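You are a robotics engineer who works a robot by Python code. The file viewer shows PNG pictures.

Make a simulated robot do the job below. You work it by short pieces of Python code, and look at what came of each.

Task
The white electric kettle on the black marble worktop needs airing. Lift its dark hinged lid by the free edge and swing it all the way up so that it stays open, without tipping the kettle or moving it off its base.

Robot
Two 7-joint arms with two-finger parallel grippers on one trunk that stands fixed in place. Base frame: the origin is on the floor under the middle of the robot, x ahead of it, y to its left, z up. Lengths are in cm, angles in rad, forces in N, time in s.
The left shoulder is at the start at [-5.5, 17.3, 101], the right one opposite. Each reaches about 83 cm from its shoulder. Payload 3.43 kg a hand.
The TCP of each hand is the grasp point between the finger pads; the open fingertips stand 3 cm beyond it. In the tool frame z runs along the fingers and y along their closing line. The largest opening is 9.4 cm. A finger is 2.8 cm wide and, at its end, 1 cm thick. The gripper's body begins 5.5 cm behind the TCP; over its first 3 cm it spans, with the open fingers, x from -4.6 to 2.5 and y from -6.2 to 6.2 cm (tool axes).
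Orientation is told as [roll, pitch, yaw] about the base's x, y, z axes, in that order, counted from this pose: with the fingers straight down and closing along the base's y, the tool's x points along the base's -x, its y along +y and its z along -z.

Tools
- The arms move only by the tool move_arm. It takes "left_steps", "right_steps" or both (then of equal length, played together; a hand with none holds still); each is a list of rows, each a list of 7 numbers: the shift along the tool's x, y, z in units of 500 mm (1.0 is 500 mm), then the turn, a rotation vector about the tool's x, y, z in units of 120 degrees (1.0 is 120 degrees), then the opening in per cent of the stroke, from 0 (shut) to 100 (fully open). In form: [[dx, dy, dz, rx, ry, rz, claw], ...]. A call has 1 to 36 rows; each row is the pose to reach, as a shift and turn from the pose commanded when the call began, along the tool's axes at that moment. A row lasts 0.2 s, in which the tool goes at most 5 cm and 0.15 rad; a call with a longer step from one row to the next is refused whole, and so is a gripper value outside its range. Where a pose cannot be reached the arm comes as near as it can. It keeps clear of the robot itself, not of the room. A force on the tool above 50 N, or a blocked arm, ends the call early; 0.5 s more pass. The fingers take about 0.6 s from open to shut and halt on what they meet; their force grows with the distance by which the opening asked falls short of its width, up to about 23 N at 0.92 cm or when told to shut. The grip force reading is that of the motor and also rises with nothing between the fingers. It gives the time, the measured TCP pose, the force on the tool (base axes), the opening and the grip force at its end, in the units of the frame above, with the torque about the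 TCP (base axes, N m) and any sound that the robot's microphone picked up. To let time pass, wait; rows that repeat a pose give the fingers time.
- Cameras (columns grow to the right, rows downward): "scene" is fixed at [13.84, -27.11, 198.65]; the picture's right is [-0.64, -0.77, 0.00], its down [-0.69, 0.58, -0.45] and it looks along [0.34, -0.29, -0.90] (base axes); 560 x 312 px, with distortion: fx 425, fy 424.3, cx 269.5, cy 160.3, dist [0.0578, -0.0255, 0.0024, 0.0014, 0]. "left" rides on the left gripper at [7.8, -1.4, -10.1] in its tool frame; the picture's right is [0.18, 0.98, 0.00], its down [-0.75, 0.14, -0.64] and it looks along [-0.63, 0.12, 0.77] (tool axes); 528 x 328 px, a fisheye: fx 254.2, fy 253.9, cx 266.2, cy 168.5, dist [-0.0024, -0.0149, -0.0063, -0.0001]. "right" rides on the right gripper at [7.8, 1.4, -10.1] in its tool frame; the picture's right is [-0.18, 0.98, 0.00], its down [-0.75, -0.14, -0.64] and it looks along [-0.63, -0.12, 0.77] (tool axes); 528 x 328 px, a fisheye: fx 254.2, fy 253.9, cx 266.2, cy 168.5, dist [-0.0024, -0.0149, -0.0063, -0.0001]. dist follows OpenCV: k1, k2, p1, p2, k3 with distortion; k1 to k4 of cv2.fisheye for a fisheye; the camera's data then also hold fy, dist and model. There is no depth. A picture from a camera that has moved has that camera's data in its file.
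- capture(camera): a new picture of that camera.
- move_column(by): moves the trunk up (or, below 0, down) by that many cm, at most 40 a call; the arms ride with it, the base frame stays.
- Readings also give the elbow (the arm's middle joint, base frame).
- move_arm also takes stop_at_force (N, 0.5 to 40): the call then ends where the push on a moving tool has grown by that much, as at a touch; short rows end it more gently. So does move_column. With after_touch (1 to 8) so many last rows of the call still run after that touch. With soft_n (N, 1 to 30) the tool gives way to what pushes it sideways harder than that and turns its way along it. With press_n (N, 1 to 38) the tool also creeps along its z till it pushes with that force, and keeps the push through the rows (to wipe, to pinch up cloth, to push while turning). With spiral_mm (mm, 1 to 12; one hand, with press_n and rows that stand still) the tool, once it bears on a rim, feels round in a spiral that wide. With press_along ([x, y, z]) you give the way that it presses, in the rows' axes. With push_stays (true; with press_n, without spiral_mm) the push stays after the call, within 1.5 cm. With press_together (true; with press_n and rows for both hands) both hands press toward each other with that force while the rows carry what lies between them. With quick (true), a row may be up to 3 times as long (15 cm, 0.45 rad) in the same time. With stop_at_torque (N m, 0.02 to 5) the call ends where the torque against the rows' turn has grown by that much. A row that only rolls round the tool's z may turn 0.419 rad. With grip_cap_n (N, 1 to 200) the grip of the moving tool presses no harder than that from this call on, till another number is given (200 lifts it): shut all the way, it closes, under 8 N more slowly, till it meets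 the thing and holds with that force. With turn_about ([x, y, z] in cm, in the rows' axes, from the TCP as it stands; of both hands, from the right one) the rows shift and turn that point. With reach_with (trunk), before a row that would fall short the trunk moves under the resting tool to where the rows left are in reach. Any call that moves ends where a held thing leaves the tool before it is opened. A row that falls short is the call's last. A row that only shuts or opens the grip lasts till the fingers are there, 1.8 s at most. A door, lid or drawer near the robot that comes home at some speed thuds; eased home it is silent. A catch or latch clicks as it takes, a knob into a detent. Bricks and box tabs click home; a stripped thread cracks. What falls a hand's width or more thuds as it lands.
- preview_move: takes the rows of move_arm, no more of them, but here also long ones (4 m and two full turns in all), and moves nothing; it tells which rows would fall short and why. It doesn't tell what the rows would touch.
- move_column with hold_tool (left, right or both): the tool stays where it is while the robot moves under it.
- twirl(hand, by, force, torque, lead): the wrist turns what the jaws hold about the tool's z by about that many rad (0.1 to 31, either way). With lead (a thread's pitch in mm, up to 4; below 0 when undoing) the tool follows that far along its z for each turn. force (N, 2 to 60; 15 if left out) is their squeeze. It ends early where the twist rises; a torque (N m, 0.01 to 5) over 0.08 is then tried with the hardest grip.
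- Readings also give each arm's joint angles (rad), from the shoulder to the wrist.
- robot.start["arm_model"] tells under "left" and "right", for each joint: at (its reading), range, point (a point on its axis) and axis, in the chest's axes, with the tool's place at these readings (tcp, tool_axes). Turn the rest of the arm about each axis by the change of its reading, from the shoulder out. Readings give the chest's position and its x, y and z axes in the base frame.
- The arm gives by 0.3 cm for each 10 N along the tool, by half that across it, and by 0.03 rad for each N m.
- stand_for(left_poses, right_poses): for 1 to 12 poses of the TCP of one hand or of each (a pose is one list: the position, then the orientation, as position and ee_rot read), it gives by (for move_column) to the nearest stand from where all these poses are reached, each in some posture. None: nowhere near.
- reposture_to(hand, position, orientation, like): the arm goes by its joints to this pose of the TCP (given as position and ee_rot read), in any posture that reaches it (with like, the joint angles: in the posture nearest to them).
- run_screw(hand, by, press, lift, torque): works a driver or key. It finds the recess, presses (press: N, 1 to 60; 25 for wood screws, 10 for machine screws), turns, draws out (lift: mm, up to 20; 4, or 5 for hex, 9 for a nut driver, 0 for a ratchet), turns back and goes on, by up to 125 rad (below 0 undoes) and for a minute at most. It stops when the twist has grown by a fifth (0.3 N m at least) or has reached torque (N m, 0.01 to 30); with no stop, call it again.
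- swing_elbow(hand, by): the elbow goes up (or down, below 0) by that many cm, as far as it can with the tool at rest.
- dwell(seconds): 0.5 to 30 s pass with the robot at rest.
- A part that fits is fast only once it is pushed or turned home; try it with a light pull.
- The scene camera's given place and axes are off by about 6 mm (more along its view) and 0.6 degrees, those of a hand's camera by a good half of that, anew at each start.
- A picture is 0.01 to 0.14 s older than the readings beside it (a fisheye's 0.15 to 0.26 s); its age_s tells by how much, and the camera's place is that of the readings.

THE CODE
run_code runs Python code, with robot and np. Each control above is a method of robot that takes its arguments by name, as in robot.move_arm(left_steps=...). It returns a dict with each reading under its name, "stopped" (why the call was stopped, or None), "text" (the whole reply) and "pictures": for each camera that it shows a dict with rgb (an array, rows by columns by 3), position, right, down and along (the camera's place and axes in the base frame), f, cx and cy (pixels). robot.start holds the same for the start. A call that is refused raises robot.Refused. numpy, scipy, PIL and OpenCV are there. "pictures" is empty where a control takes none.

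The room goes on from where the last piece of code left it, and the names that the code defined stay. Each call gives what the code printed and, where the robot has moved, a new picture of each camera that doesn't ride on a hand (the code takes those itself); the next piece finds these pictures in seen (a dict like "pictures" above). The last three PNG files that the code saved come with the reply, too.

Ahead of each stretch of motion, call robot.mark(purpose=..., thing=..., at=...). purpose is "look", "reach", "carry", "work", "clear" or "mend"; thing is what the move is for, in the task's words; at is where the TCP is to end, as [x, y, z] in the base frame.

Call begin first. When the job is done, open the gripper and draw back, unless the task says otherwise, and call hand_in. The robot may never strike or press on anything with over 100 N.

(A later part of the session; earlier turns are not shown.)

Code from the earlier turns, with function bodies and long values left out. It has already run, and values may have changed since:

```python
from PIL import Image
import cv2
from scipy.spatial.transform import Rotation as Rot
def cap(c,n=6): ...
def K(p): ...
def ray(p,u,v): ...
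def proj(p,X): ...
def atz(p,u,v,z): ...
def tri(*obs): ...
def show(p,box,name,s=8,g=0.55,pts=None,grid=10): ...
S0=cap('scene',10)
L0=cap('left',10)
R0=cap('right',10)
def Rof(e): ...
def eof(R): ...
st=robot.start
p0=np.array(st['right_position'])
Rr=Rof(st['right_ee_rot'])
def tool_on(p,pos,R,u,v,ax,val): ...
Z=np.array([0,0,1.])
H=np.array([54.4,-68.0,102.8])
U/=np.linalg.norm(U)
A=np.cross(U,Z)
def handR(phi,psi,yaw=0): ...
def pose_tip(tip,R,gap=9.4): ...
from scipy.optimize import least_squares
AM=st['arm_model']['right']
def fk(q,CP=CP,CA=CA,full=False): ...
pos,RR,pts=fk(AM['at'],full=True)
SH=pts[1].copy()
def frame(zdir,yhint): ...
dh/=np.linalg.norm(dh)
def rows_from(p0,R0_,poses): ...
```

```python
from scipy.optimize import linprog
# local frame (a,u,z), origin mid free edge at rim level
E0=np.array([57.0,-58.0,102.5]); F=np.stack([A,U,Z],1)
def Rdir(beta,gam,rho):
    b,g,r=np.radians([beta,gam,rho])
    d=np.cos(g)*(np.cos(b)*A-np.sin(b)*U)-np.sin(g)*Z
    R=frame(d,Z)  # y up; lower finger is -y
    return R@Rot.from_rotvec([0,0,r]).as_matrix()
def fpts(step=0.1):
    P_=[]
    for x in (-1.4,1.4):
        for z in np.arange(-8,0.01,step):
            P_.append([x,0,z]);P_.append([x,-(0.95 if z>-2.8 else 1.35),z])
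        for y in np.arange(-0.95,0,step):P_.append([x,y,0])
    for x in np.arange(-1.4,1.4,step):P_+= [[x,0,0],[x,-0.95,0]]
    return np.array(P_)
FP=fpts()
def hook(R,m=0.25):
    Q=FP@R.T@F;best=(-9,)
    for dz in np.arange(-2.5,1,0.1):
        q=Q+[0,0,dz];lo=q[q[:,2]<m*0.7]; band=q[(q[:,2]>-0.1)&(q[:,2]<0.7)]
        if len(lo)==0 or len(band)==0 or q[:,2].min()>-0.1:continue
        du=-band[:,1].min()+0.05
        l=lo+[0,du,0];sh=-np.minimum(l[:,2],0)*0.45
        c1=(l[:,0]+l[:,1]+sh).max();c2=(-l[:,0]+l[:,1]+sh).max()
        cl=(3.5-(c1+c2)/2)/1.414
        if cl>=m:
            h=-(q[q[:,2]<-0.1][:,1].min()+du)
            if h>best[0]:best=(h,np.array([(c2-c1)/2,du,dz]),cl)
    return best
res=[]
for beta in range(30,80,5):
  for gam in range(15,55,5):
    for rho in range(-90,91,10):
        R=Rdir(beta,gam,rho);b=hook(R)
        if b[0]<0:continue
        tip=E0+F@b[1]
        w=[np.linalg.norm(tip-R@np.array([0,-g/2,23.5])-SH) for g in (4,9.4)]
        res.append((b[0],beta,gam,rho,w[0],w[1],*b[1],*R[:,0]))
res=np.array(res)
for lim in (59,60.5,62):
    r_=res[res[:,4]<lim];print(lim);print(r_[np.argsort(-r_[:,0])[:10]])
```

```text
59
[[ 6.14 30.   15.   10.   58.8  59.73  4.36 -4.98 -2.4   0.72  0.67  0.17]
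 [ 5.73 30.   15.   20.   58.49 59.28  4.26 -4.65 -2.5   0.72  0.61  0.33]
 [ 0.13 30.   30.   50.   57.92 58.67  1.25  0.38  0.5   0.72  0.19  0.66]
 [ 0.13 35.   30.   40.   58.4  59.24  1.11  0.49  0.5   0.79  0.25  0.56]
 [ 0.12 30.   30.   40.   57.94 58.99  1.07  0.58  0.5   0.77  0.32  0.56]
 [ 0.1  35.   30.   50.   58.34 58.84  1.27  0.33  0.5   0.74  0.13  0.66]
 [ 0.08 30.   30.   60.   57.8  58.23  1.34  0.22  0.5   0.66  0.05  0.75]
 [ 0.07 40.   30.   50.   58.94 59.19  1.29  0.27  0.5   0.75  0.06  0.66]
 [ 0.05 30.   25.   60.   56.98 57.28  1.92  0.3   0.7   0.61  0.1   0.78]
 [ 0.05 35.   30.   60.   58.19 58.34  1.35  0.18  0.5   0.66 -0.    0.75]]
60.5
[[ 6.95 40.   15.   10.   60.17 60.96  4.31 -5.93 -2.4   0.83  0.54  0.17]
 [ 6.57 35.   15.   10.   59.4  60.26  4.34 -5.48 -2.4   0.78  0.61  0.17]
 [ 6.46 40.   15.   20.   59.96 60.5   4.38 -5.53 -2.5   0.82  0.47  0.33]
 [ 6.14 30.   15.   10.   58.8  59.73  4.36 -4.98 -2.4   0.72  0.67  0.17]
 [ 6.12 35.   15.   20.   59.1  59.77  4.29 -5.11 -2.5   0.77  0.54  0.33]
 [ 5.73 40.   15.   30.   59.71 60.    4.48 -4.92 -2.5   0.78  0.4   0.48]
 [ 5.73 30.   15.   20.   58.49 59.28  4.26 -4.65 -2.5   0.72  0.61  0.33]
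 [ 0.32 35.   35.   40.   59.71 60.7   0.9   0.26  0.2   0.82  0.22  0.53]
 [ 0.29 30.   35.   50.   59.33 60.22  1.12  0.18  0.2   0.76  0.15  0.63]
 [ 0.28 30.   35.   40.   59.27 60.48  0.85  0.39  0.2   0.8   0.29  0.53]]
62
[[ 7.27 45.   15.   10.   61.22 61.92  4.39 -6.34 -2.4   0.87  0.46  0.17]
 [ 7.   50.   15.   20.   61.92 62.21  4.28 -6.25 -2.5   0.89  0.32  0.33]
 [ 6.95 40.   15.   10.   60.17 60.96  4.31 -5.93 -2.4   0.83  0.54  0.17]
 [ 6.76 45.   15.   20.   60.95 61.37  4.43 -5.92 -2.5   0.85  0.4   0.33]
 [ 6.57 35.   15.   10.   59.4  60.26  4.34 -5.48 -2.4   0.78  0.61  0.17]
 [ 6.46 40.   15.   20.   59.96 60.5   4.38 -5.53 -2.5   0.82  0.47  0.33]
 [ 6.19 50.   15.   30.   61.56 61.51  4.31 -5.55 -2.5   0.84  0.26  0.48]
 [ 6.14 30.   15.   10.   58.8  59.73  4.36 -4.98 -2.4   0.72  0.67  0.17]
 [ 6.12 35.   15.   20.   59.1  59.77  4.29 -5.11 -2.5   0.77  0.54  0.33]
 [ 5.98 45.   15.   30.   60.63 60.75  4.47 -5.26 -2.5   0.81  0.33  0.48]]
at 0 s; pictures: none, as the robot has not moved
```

```python
from scipy.spatial.transform import Slerp
cur=dict(p=p0.copy(),R=Rr.copy(),g=100)
def ease(n):
    t=np.arange(1,n+1)/n; return 0.5*(t*t*(3-2*t))+0.5*(t-np.sin(2*np.pi*t)/(2*np.pi)*0.5)
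def seg(p1,R1,n,g=None,a=None):
    a=a or cur; g=a['g'] if g is None else g
    sl=Slerp([0,1],Rot.from_matrix([a['R'],R1]))
    return [(a['p']+(p1-a['p'])*s,sl(min(s,1)).as_matrix(),a['g']+(g-a['g'])*min(s,1)) for s in ease(n)]
def prev(poses): print(robot.preview_move(right_steps=rows_from(cur['p'],cur['R'],poses))['text'])
def go(poses,**k):
    global last
    r=robot.move_arm(right_steps=rows_from(cur['p'],cur['R'],poses),**k);last=r
    if r['stopped']: cur.update(p=np.array(r['right_position']),R=Rof(r['right_ee_rot']))
    else: cur.update(p=np.array(poses[-1][0]),R=poses[-1][1],g=poses[-1][2])
    print('stopped',r['stopped'],'t',r['time'],'pos',r['right_position'],'err',np.array(r['right_position'])-poses[-1][0],'roterr',Rot.from_matrix(Rof(r['right_ee_rot'])@poses[-1][1].T).as_rotvec().round(3).tolist())
    print(' F',r['right_contact_force'],'M',r['right_moment'],'gap',r['right_finger_gap'],'q',r['right_joint angles'],'elbow',r['right_elbow'],'chest',r['chest position'],[l for l in r['text'].split('\n') if 'sound' in l.lower() or 'hear' in l.lower()])
    return r
lo_,hi_=np.array(AM['range']).T
def ik(p,R,q0):
    def f(q):
        pp,RR=fk(q);return np.r_[pp-p,30*Rot.from_matrix(RR@R.T).as_rotvec(),0.15*(q-q0)]
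    s=least_squares(f,np.clip(q0,lo_+1e-3,hi_-1e-3),bounds=(lo_,hi_));return s.x,np.linalg.norm(s.fun[:6])
Rh=Rdir(38,34,220)
tip1=E0+F@np.array([-5,7,6.])
ps=seg(pose_tip(tip1,Rh),Rh,18)
print(Rh,ps[-1][0])
q=np.array(AM['at'])
for p,R,g in ps:
    q,e=ik(p,R,q);_,_,pp=fk(q,full=True);print(p,q,round(e,2),pp[3],pp[5],'cam',p+R@[7.8,1.4,-10.1])
prev(ps)
```

```text
[[-0.83  0.25  0.5 ]
 [-0.18  0.73 -0.66]
 [-0.53 -0.64 -0.56]] [ 51.22 -51.44 113.16]
[  4.03 -43.38 126.35] [ 1.11 -0.47 -0.04  1.32 -0.03  1.9  -1.19] 0.0 [ -6.1  -18.16 133.49] [  3.79 -43.09 146.85] cam [ -3.89 -41.83 136.34]
[  5.4  -43.62 125.97] [ 1.11 -0.47 -0.    1.34 -0.02  1.85 -1.15] 0.0 [ -5.96 -18.1  133.49] [  4.81 -42.88 146.45] cam [ -2.69 -41.84 135.78]
[  7.26 -43.94 125.45] [ 1.12 -0.47  0.04  1.36 -0.    1.8  -1.11] 0.0 [ -5.76 -18.06 133.5 ] [  6.19 -42.59 145.88] cam [ -1.05 -41.86 135.01]
[  9.62 -44.34 124.79] [ 1.12 -0.46  0.09  1.38  0.01  1.72 -1.05] 0.0 [ -5.48 -18.08 133.5 ] [  7.94 -42.23 145.11] cam [  1.03 -41.9  134.01]
[ 12.46 -44.82 123.99] [ 1.13 -0.45  0.16  1.41  0.01  1.63 -0.99] 0.0 [ -5.08 -18.22 133.49] [ 10.05 -41.8  144.13] cam [  3.55 -41.96 132.78]
[ 15.72 -45.38 123.08] [ 1.14 -0.44  0.24  1.43  0.    1.52 -0.92] 0.0 [ -4.54 -18.54 133.47] [ 12.49 -41.31 142.92] cam [  6.47 -42.05 131.33]
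[ 19.33 -45.99 122.07] [ 1.15 -0.41  0.33  1.45 -0.02  1.4  -0.84] 0.0 [ -3.81 -19.1  133.42] [ 15.22 -40.8  141.48] cam [  9.73 -42.18 129.69]
[ 23.19 -46.65 120.99] [ 1.18 -0.37  0.43  1.47 -0.06  1.27 -0.74] 0.0 [ -2.88 -19.95 133.3 ] [ 18.15 -40.27 139.82] cam [ 13.24 -42.37 127.88]
[ 27.18 -47.33 119.88] [ 1.21 -0.32  0.56  1.47 -0.14  1.14 -0.63] 0.0 [ -1.74 -21.16 133.07] [ 21.23 -39.77 137.99] cam [ 16.91 -42.6  125.97]
[ 31.16 -48.01 118.77] [ 1.25 -0.25  0.7   1.46 -0.27  1.03 -0.5 ] 0.0 [ -0.46 -22.84 132.65] [ 24.34 -39.31 136.03] cam [ 20.63 -42.89 124.02]
[ 35.02 -48.67 117.69] [ 1.29 -0.15  0.86  1.44 -0.47  0.95 -0.31] 0.0 [  0.79 -25.32 131.89] [ 27.4  -38.92 134.04] cam [ 24.26 -43.22 122.09]
[ 38.63 -49.29 116.68] [ 1.21 -0.01  0.95  1.41 -0.77  0.95 -0.09] 0.0 [  2.03 -28.84 130.47] [ 30.32 -38.6  132.08] cam [ 27.71 -43.57 120.27]
[ 41.89 -49.84 115.77] [ 1.08  0.12  0.96  1.37 -1.03  0.97  0.07] 0.0 [  3.82 -31.7  128.64] [ 32.99 -38.36 130.24] cam [ 30.85 -43.93 118.6 ]
[ 44.73 -50.33 114.98] [ 0.96  0.22  0.93  1.32 -1.22  0.99  0.17] 0.0 [  5.82 -33.39 126.92] [ 35.35 -38.19 128.58] cam [ 33.61 -44.28 117.14]
[ 47.09 -50.73 114.32] [ 0.87  0.3   0.9   1.27 -1.35  1.    0.23] 0.0 [  7.66 -34.31 125.42] [ 37.34 -38.08 127.17] cam [ 35.93 -44.59 115.91]
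[ 48.96 -51.05 113.8 ] [ 0.81  0.36  0.87  1.22 -1.44  1.01  0.26] 0.0 [  9.19 -34.78 124.2 ] [ 38.92 -38.01 126.04] cam [ 37.77 -44.85 114.94]
[ 50.33 -51.28 113.41] [ 0.77  0.4   0.85  1.18 -1.5   1.01  0.29] 0.0 [ 10.35 -34.99 123.26] [ 40.1  -37.98 125.19] cam [ 39.13 -45.05 114.23]
[ 51.22 -51.44 113.16] [ 0.74  0.43  0.84  1.15 -1.54  1.01  0.3 ] 0.0 [ 11.12 -35.06 122.63] [ 40.87 -37.96 124.63] cam [ 40.03 -45.19 113.76]
every row is in reach
at 0 s; pictures: scene
```

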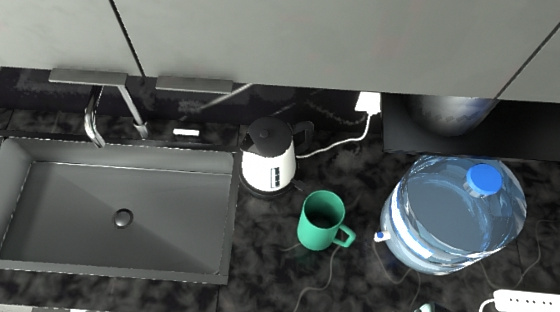

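```python
robot.mark(purpose='reach',thing="free edge of the kettle's lid",at=list(ps[-1][0]))
r=go(ps)
R1=cap('right',10);S1=cap('scene',10);L1=cap('left',10)
rd=robot.capture(camera='right');print(rd['text'])
show(R1,(0,0,528,328),'r.png',s=2.5,g=0.55,grid=50)
show(S1,(150,80,380,260),'s.png',s=5,g=0.6,grid=20)
show(L1,(0,20,200,220),'l.png',s=5,g=0.5,grid=20)
```

```text
stopped None t 4.2 pos [51.32, -51.6, 112.87] err [ 0.1  -0.16 -0.29] roterr [0.0, 0.001, 0.001]
 F [0.3, -0.3, -0.8] M [-0.01, 0.02, 0.01] gap 9.42 q [0.803, 0.485, 0.991, 1.138, -1.625, 1.068, 0.29] elbow [11.37, -36.78, 121.49] chest [-8.33, 0.04, 101.47] []
taken
at 4 s; pictures: scene, r.png, s.png, l.png
```

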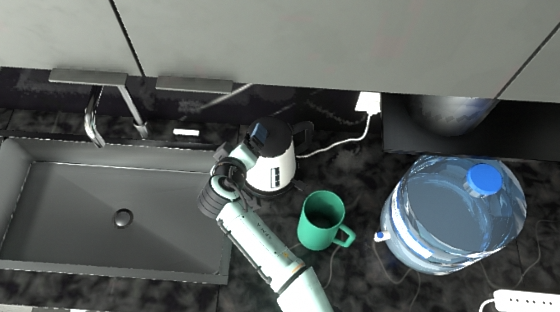

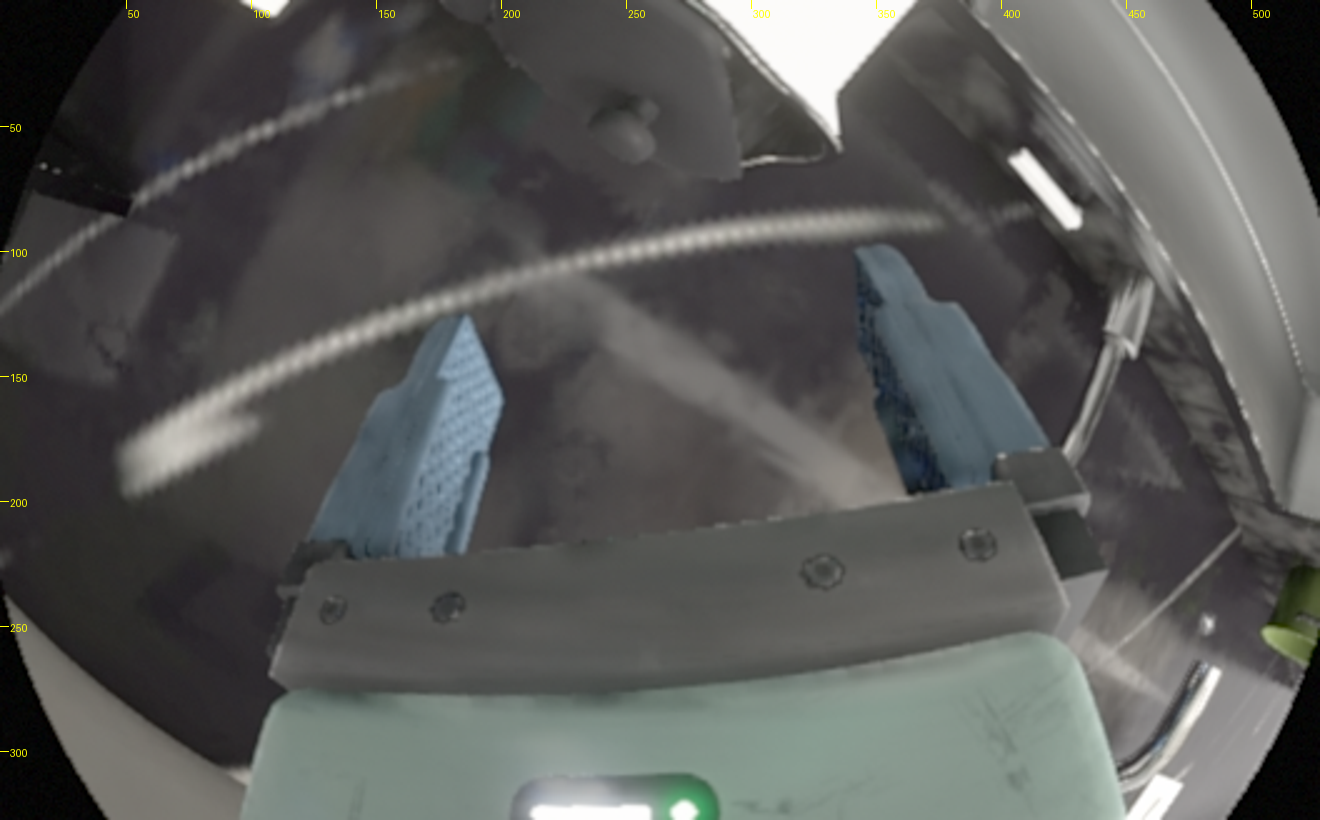

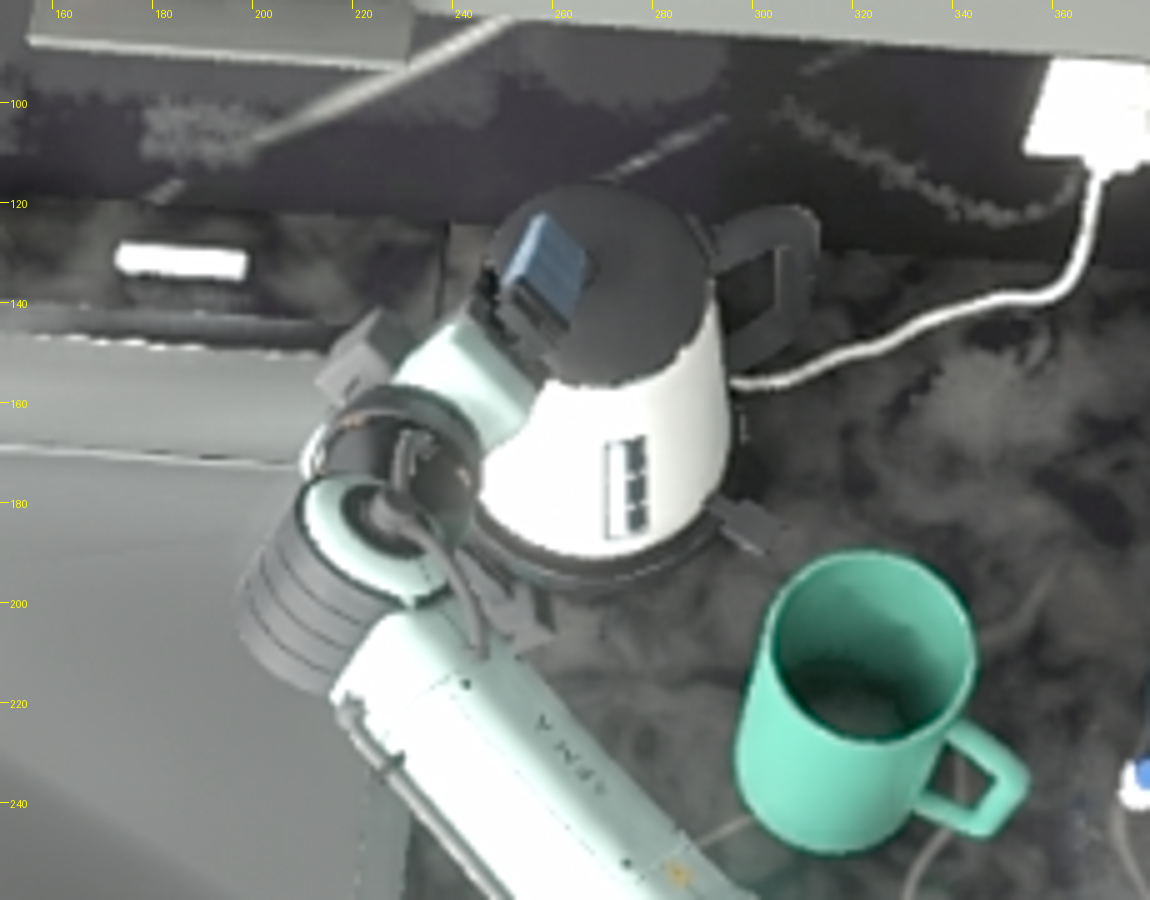

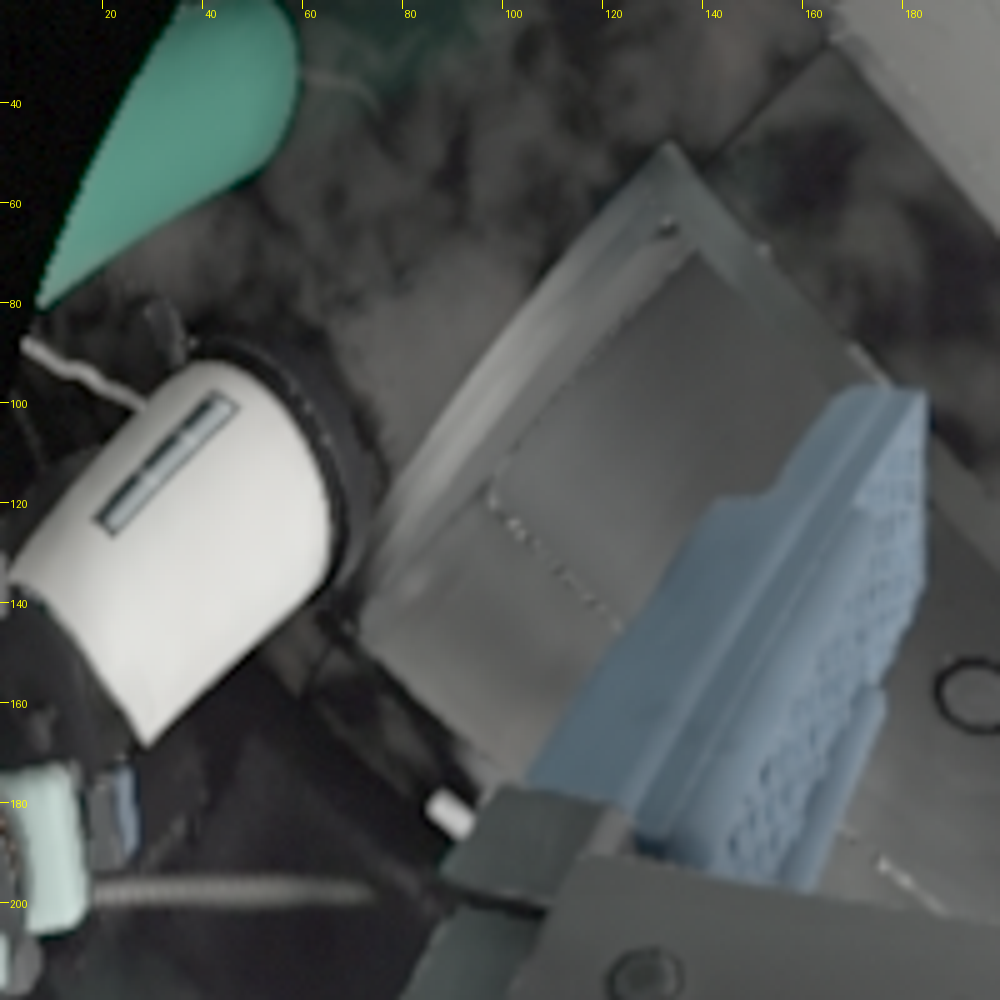

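```python
R1=cap('right',20)
def fingerlines(p,R,gap=9.42,which=(1,-1)):
    Q=[]
    for s in which:
        for q in FP[::2]:
            Q.append(p+R@np.array([q[0],s*(gap/2-q[1]),3+q[2]]))
        for q in FP[1::2]:
            Q.append(p+R@np.array([q[0],s*(gap/2-q[1]),3+q[2]]))
    return np.array(Q)
pm1=np.array(last['right_position']);Rm1=Rof(last['right_ee_rot'])
def upright(p,target,name,fov=40,n=1000,lo=0,hi=255,g=0.6,pts=None):
    from PIL import ImageDraw
    z=np.array(target)-p['position'];z/=np.linalg.norm(z);x=np.cross(z,Z);x/=np.linalg.norm(x);y=np.cross(z,x)
    f=n/2/np.tan(np.radians(fov/2));m=int(n*.8)
    uu,vv=np.meshgrid(np.arange(n)-n/2,np.arange(m)-m/2)
    D=p['position']+(uu[...,None]*x+vv[...,None]*y)/f+z
    uv=proj(p,D.reshape(-1,3)).reshape(m,n,2).astype(np.float32)
    a=cv2.remap(p['rgb'].astype(np.float32),uv[...,0],uv[...,1],cv2.INTER_CUBIC)
    im=Image.fromarray((np.clip((a-lo)/(hi-lo),0,1)**g*255).astype(np.uint8))
    v=dict(position=p['position'],right=x,down=y,along=z,f=f,fy=f,cx=n/2,cy=m/2,dist=np.zeros(5),model='radial')
    d=ImageDraw.Draw(im)
    if pts:
        for col,Q in pts:
            for X,Y in proj(v,Q): d.ellipse([X-1.2,Y-1.2,X+1.2,Y+1.2],fill=col)
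    im.save(name);return v
V1=upright(R1,E0-2*U,'r.png',fov=45,n=1200,hi=110,g=0.8)
show(S1,(230,110,290,165),'s.png',s=16,g=0.6,pts=[('red',fingerlines(pm1,Rm1,which=(-1,)))])
show(L1,(0,150,50,220),'l.png',s=14,g=0.5,pts=[('red',fingerlines(pm1,Rm1,which=(1,)))])
print('spout',tri((S0,239.7,148.3),(R1,335.5,60)),tri((L0,28.7,169),(R1,335.5,60)))
print('knob',tri((S0,263.7,132.8),(R1,248,54)),tri((L0,5.5,166.5),(R1,248,54)))
print('corner',tri((S0,247.3,132),(R1,296,65)),tri((L0,23.8,170.8),(R1,296,65)))
print('white',tri((S0,186,131.5),(R1,418,75)))
```

```text
spout (array([ 58.3 , -54.63, 101.73]), [0.2, 0.2]) (array([ 56.02, -53.65, 103.07]), [0.1, 0.1])
knob (array([ 56.04, -61.18, 105.19]), [0.44, 0.44]) (array([ 52.73, -58.37, 106.87]), [0.1, 0.1])
corner (array([ 60.32, -59.06, 102.5 ]), [0.4, 0.4]) (array([ 57.98, -57.79, 102.98]), [0.65, 0.65])
white (array([ 83.45, -50.79,  81.46]), [0.05, 0.05])
at 4 s; pictures: r.png, s.png, l.png
```

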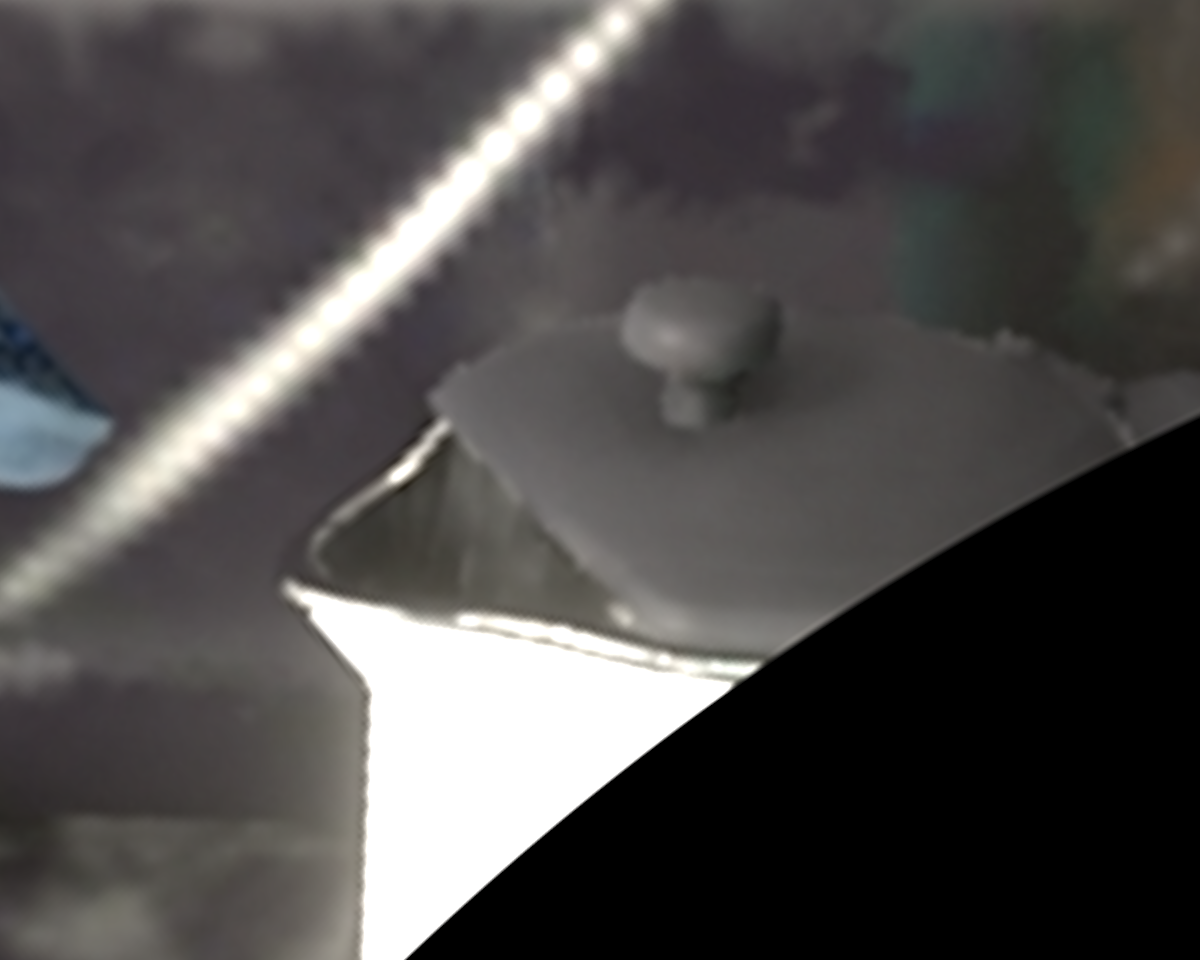

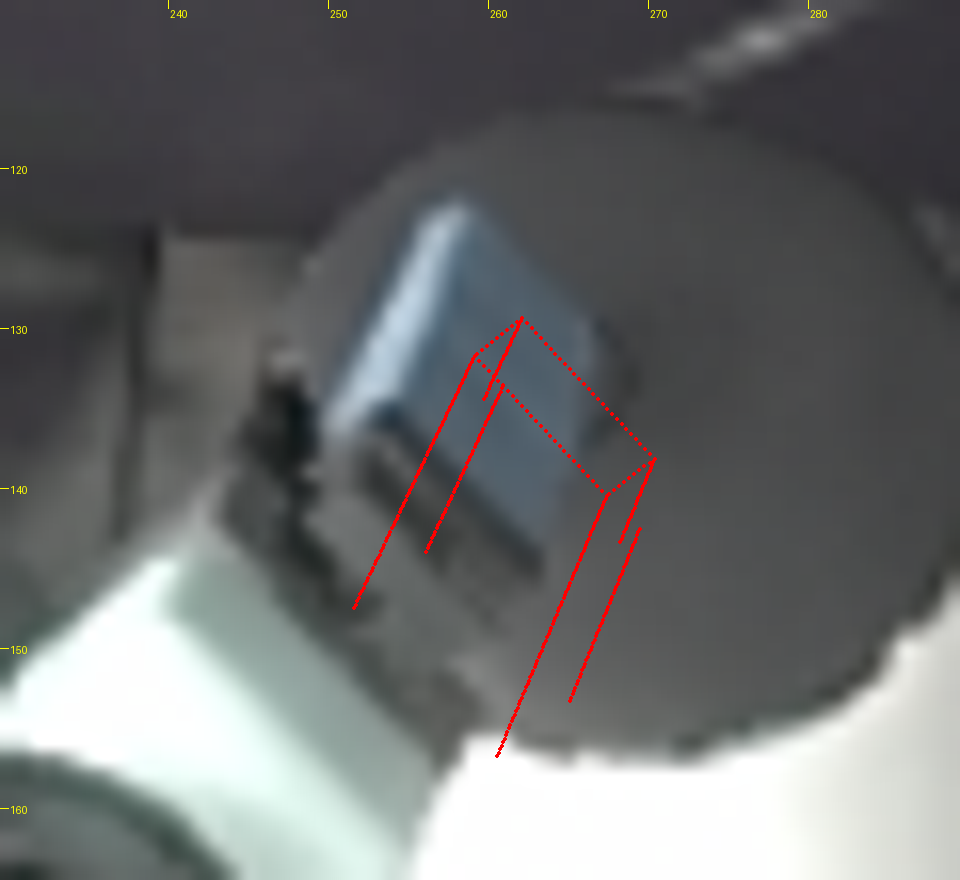

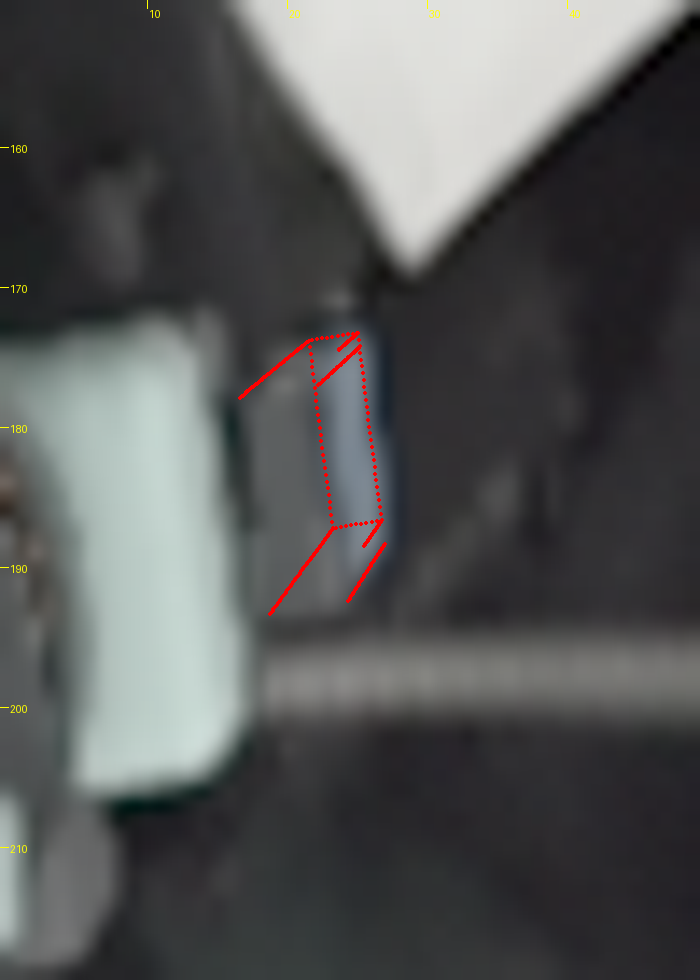

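```python
def corr(p,e):
    M=np.stack([p['right'],p['down'],p['along']],1);q=dict(p)
    q['position']=p['position']+M@e[:3];M=M@Rot.from_rotvec(e[3:]).as_matrix()
    q['right'],q['down'],q['along']=M.T;return q
def v2p(V,p,x,y):
    o,d=ray(V,x,y);return tuple(proj(p,p['position']+d)[0])
pl=np.array(st['left_position']);Rl=Rof(st['left_ee_rot'])
IM=dict(S0=(S0,0),S1=(S1,0),L0=(L0,1),R0=(R0,2),R1=(R1,2))
feat=dict(
 spout=[('S0',239.5,148.3,.7),('L0',29,169.5,.7),('R1',*v2p(V1,R1,281,583),.7)],
 knob=[('S0',263.7,133.2,.7),('R1',*v2p(V1,R1,703,325),.7)],
 corner=[('S0',248.2,131,1.5),('R1',*v2p(V1,R1,430,400),1)],
 hingefar=[('S0',287,122.3,1),('R1',*v2p(V1,R1,1005,342),2)],
 white=[('S0',185.7,131.5,.7),('L0',89.5,182.2,.7),('R1',418,75,1)],
 sink=[('S0',227.5,284,1),('L0',133.5,48,1),('R0',333,144,1)],
 drain=[('S0',123.3,217.5,1),('L0',195.5,158.5,1)],
 w1=[('S0',270.7,168,1),('L0',22,126.7,1)],w2=[('S0',270.8,187.5,1),('L0',47.3,101,1)],
 mug=[('S0',323.5,209,1),('R0',217,199,1.5)],cap=[('S0',484.5,178.5,1),('R0',41,201,2)])
known=[('S1',pm1+Rm1@[-1.4,-5.5,2.9],258.5,121.8,.7),('S1',pm1+Rm1@[1.4,-5.5,2.9],267,130.4,.7),
 ('R0',p0+Rr@[1.4,-4.71,3],186.3,125.0,1),('R0',p0+Rr@[-1.4,-4.71,3],200.5,160,1),('R0',p0+Rr@[1.4,4.71,3],342,99.5,1),('R0',p0+Rr@[-1.4,4.71,3],343,138,2),
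 ('L0',pl+Rl@[1.4,-4.7,3],184.5,97.8,1),('L0',pl+Rl@[-1.4,-4.7,3],184.5,136,2),('L0',pl+Rl@[1.4,4.7,3],344,124.5,1.5),('L0',pl+Rl@[-1.4,4.7,3],328,159,1.5)]
def ba():
    global EC,XF
    names=list(feat);X0=[tri(*[(IM[i][0],u,v) for i,u,v,s in feat[n]])[0] for n in names]
    sig=np.array([[.5,.5,1,.01,.01,.01],[.3,.3,.3,.007,.007,.007],[.3,.3,.3,.006,.006,.006]])
    def f(x):
        E=x[:18].reshape(3,6)*sig;X=x[18:].reshape(-1,3);C={k:corr(p,E[i]) for k,(p,i) in IM.items()};r=[x[:18]]
        for n,P_ in zip(names,X):
            for i,u,v,s in feat[n]: r.append((proj(C[i],P_)[0]-[u,v])/s)
        for i,P_,u,v,s in known:r.append((proj(C[i],P_)[0]-[u,v])/s)
        return np.concatenate(r)
    s=least_squares(f,np.r_[np.zeros(18),np.ravel(X0)],loss='soft_l1',f_scale=2)
    EC=s.x[:18].reshape(3,6)*sig;XF=dict(zip(names,s.x[18:].reshape(-1,3)))
    print(s.fun[:18].reshape(3,6),s.fun[18:]);
    for n in names:print(n,XF[n])
ba()
Sc=corr(S0,EC[0]);R1c=corr(R1,EC[2]);Lc=corr(L0,EC[1])
```

```text
[[-0.4   0.43  0.46 -1.62  0.83  1.02]
 [ 0.68 -0.2   0.27 -0.62 -0.2  -0.13]
 [ 0.07 -0.3  -0.31 -0.2  -0.23 -0.01]] [ 0.17 -1.61 -1.63 -1.25  0.6   0.14 -0.63 -0.09 -0.15 -0.13 -0.82  0.07
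 -0.15 -0.1  -0.45 -0.2  -0.26 -0.31  5.13  0.74  1.81  5.53 -0.11 -0.1
 -0.6   0.03  0.08 -0.69 -0.52  0.56 -0.48 -0.05 -0.36 -0.41 -0.02 -0.01
 -0.01 -0.02 -0.11 -0.07 -0.05 -0.11 -0.02  0.01 -0.03  0.01  0.34  0.04
  0.8   0.14 -0.02  0.36 -0.13  0.6  -0.1  -0.04  0.25  0.03 -0.25 -0.29
 -0.16  0.45  0.54 -0.11  0.03  0.88 -0.83 -0.47  0.09  0.28]
spout [ 55.77 -53.44 103.29]
knob [ 53.78 -59.58 106.06]
corner [ 57.71 -57.48 104.22]
hingefar [ 53.25 -66.94 104.  ]
white [ 77.3  -50.02  85.94]
sink [ 35.7  -31.21  81.62]
drain [ 77.11 -19.37  65.45]
w1 [ 48.12 -57.17  98.07]
w2 [ 47.22 -56.48  87.41]
mug [ 30.62 -58.68 101.41]
cap [ 11.37 -82.88 117.46]
at 4 s; pictures: none, as the robot has not moved
```

```python
feat.pop('white');ba()
Sc=corr(S0,EC[0]);R1c=corr(R1,EC[2]);Lc=corr(L0,EC[1])
for z in (103.0,103.5,104):
    rim=np.array([atz(Sc,u,v,z) for u,v in [(249,126),(253,121.3),(260,117.3),(268,116.2),(277,118),(284,122),(289,128),(291,136),(289.5,144),(284.5,151.3),(277,155.7),(269,157),(263,156)]])
    s=least_squares(lambda x:np.hypot(rim[:,0]-x[0],rim[:,1]-x[1])-x[2],[54,-61,5]);print(z,s.x,s.fun)
    print(' chord S',[atz(Sc,u,v,z)[:2] for u,v in [(248.2,131),(251,138),(254,143.2),(257,149.5),(259.5,154.3)]])
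    print(' chord R',[atz(R1c,*v2p(V1,R1,x,y),z)[:2] for x,y in [(430,400),(480,460),(540,525),(600,585),(650,630)]])
    print(' near rim S',[atz(Sc,u,v,z)[:2] for u,v in [(239.5,148.3),(243,150.5),(250,152),(256,154),(263,156.3)]])
    print(' near rim R',[atz(R1c,*v2p(V1,R1,x,y),z)[:2] for x,y in [(281,583),(340,597),(450,618),(560,640),(660,668),(740,680)]])
    print(' far rim S',[atz(Sc,u,v,z)[:2] for u,v in [(240.5,144),(243.5,138.5),(247,131.5)]])
    print(' far rim R',[atz(R1c,*v2p(V1,R1,x,y),z)[:2] for x,y in [(312,555),(335,520),(400,472),(445,425)]])
    print(' hinge',atz(Sc,287,122.3,z),atz(Sc,292,131,z))
def ortho(p,z,c,name,half=9,s=55,hi=255,g=.6):
    from PIL import ImageDraw
    n=2*half*s;xx,yy=np.meshgrid(np.arange(n)/s-half+c[0],c[1]+half-np.arange(n)/s)
    uv=proj(p,np.stack([xx,yy,0*xx+z],-1).reshape(-1,3)).reshape(n,n,2).astype(np.float32)
    a=cv2.remap(p['rgb'].astype(np.float32),uv[...,0],uv[...,1],cv2.INTER_CUBIC)
    im=Image.fromarray((np.clip(a/hi,0,1)**g*255).astype(np.uint8));d=ImageDraw.Draw(im)
    for i in range(2*half+1):
        d.text((i*s+2,2),str(c[0]-half+i),fill='yellow');d.text((2,i*s+2),str(c[1]+half-i),fill='yellow')
        for j in range(2*half+1):d.ellipse([i*s-1,j*s-1,i*s+1,j*s+1],fill='yellow')
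    im.save(name)
ortho(Sc,103.5,(54,-60),'s.png',hi=130);ortho(R1c,103.5,(54,-60),'r.png',hi=130)
VL=upright(Lc,[54,-60,98],'l.png',fov=32,g=.5)
```

```text
[[ 0.06  0.81 -0.   -1.45  0.61  0.51]
 [ 0.85  0.    0.32 -0.06 -0.73  0.13]
 [ 0.07 -0.27 -0.34 -0.15 -0.23  0.09]] [ 0.62 -1.03 -1.08 -0.44  0.55  0.07 -0.46 -0.07 -0.11 -0.1  -0.68  0.06
 -0.13 -0.08 -0.34 -0.15 -0.2  -0.24 -0.52 -0.06  0.03 -0.57 -0.35  0.36
  0.27  0.03  0.2   0.23  0.41  0.26  0.24  0.41  0.32  0.22  0.16  0.35
 -0.15  0.1  -0.23  0.04  0.18  0.02  0.42  0.08  0.14  0.33 -0.08  0.56
 -0.07  0.01  0.29  0.06 -0.33 -0.32 -0.18  0.42  0.53 -0.01  0.09  0.95
 -0.76 -0.64  0.27  0.24]
spout [ 55.56 -53.33 103.42]
knob [ 53.78 -59.58 106.05]
corner [ 57.71 -57.47 104.22]
hingefar [ 53.29 -66.98 103.97]
sink [ 35.43 -31.21  81.9 ]
drain [ 76.48 -19.31  66.07]
w1 [ 47.93 -57.17  98.16]
w2 [ 47.   -56.47  87.55]
mug [ 30.52 -58.71 101.5 ]
cap [ 11.34 -83.23 117.4 ]
103.0 [ 53.64 -61.03   5.92] [-0.11  0.01  0.11  0.06 -0.02 -0.03 -0.02 -0.07 -0.05  0.07  0.1   0.04
 -0.1 ]
 chord S [array([ 58.13, -58.09]), array([ 56.07, -57.33]), array([ 54.42, -56.96]), array([ 52.54, -56.39]), array([ 51.09, -56.  ])]
 chord R [array([ 60.03, -59.06]), array([ 57.46, -58.21]), array([ 55.07, -57.5 ]), array([ 53.16, -56.99]), array([ 51.85, -56.71])]
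 near rim S [array([ 55.66, -53.24]), array([ 54.6 , -53.52]), array([ 53.13, -54.6 ]), array([ 51.72, -55.39]), array([ 50.09, -56.31])]
 near rim R [array([ 56.21, -53.7 ]), array([ 55.33, -54.11]), array([ 53.87, -54.91]), array([ 52.47, -55.66]), array([ 51.11, -56.18]), array([ 50.25, -56.74])]
 far rim S [array([ 56.46, -54.2 ]), array([ 57.2 , -55.78]), array([ 58.22, -57.76])]
 far rim R [array([ 56.6 , -54.45]), array([ 57.29, -55.29]), array([ 57.98, -56.97]), array([ 58.97, -58.61])]
 hinge [ 53.61 -67.43 103.  ] [ 50.83 -66.69 103.  ]
103.5 [ 53.43 -60.85   5.89] [-0.11  0.01  0.11  0.06 -0.02 -0.03 -0.02 -0.07 -0.05  0.07  0.09  0.04
 -0.1 ]
 chord S [array([ 57.9 , -57.92]), array([ 55.85, -57.17]), array([ 54.2, -56.8]), array([ 52.33, -56.23]), array([ 50.89, -55.85])]
 chord R [array([ 59.08, -58.4 ]), array([ 56.63, -57.59]), array([ 54.36, -56.92]), array([ 52.54, -56.43]), array([ 51.29, -56.16])]
 near rim S [array([ 55.44, -53.1 ]), array([ 54.39, -53.38]), array([ 52.93, -54.45]), array([ 51.52, -55.24]), array([ 49.9 , -56.16])]
 near rim R [array([ 55.44, -53.3 ]), array([ 54.61, -53.69]), array([ 53.22, -54.45]), array([ 51.88, -55.16]), array([ 50.59, -55.66]), array([ 49.76, -56.2 ])]
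 far rim S [array([ 56.23, -54.06]), array([ 56.97, -55.63]), array([ 57.98, -57.6 ])]
 far rim R [array([ 55.81, -54.01]), array([ 56.47, -54.81]), array([ 57.13, -56.42]), array([ 58.07, -57.98])]
 hinge [ 53.4  -67.22 103.5 ] [ 50.63 -66.48 103.5 ]
104 [ 53.22 -60.67   5.86] [-0.11  0.01  0.11  0.06 -0.02 -0.03 -0.02 -0.07 -0.05  0.07  0.09  0.04
 -0.1 ]
 chord S [array([ 57.66, -57.76]), array([ 55.63, -57.01]), array([ 53.99, -56.64]), array([ 52.13, -56.08]), array([ 50.7, -55.7])]
 chord R [array([ 58.13, -57.75]), array([ 55.81, -56.97]), array([ 53.65, -56.33]), array([ 51.91, -55.87]), array([ 50.73, -55.61])]
 near rim S [array([ 55.22, -52.96]), array([ 54.17, -53.24]), array([ 52.72, -54.31]), array([ 51.32, -55.09]), array([ 49.71, -56.  ])]
 near rim R [array([ 54.68, -52.9 ]), array([ 53.88, -53.27]), array([ 52.56, -53.99]), array([ 51.29, -54.67]), array([ 50.07, -55.14]), array([ 49.28, -55.65])]
 far rim S [array([ 56.01, -53.92]), array([ 56.74, -55.48]), array([ 57.75, -57.43])]
 far rim R [array([ 55.03, -53.58]), array([ 55.65, -54.33]), array([ 56.28, -55.86]), array([ 57.17, -57.34])]
 hinge [ 53.19 -67.   104.  ] [ 50.44 -66.27 104.  ]
at 4 s; pictures: s.png, r.png, l.png
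```

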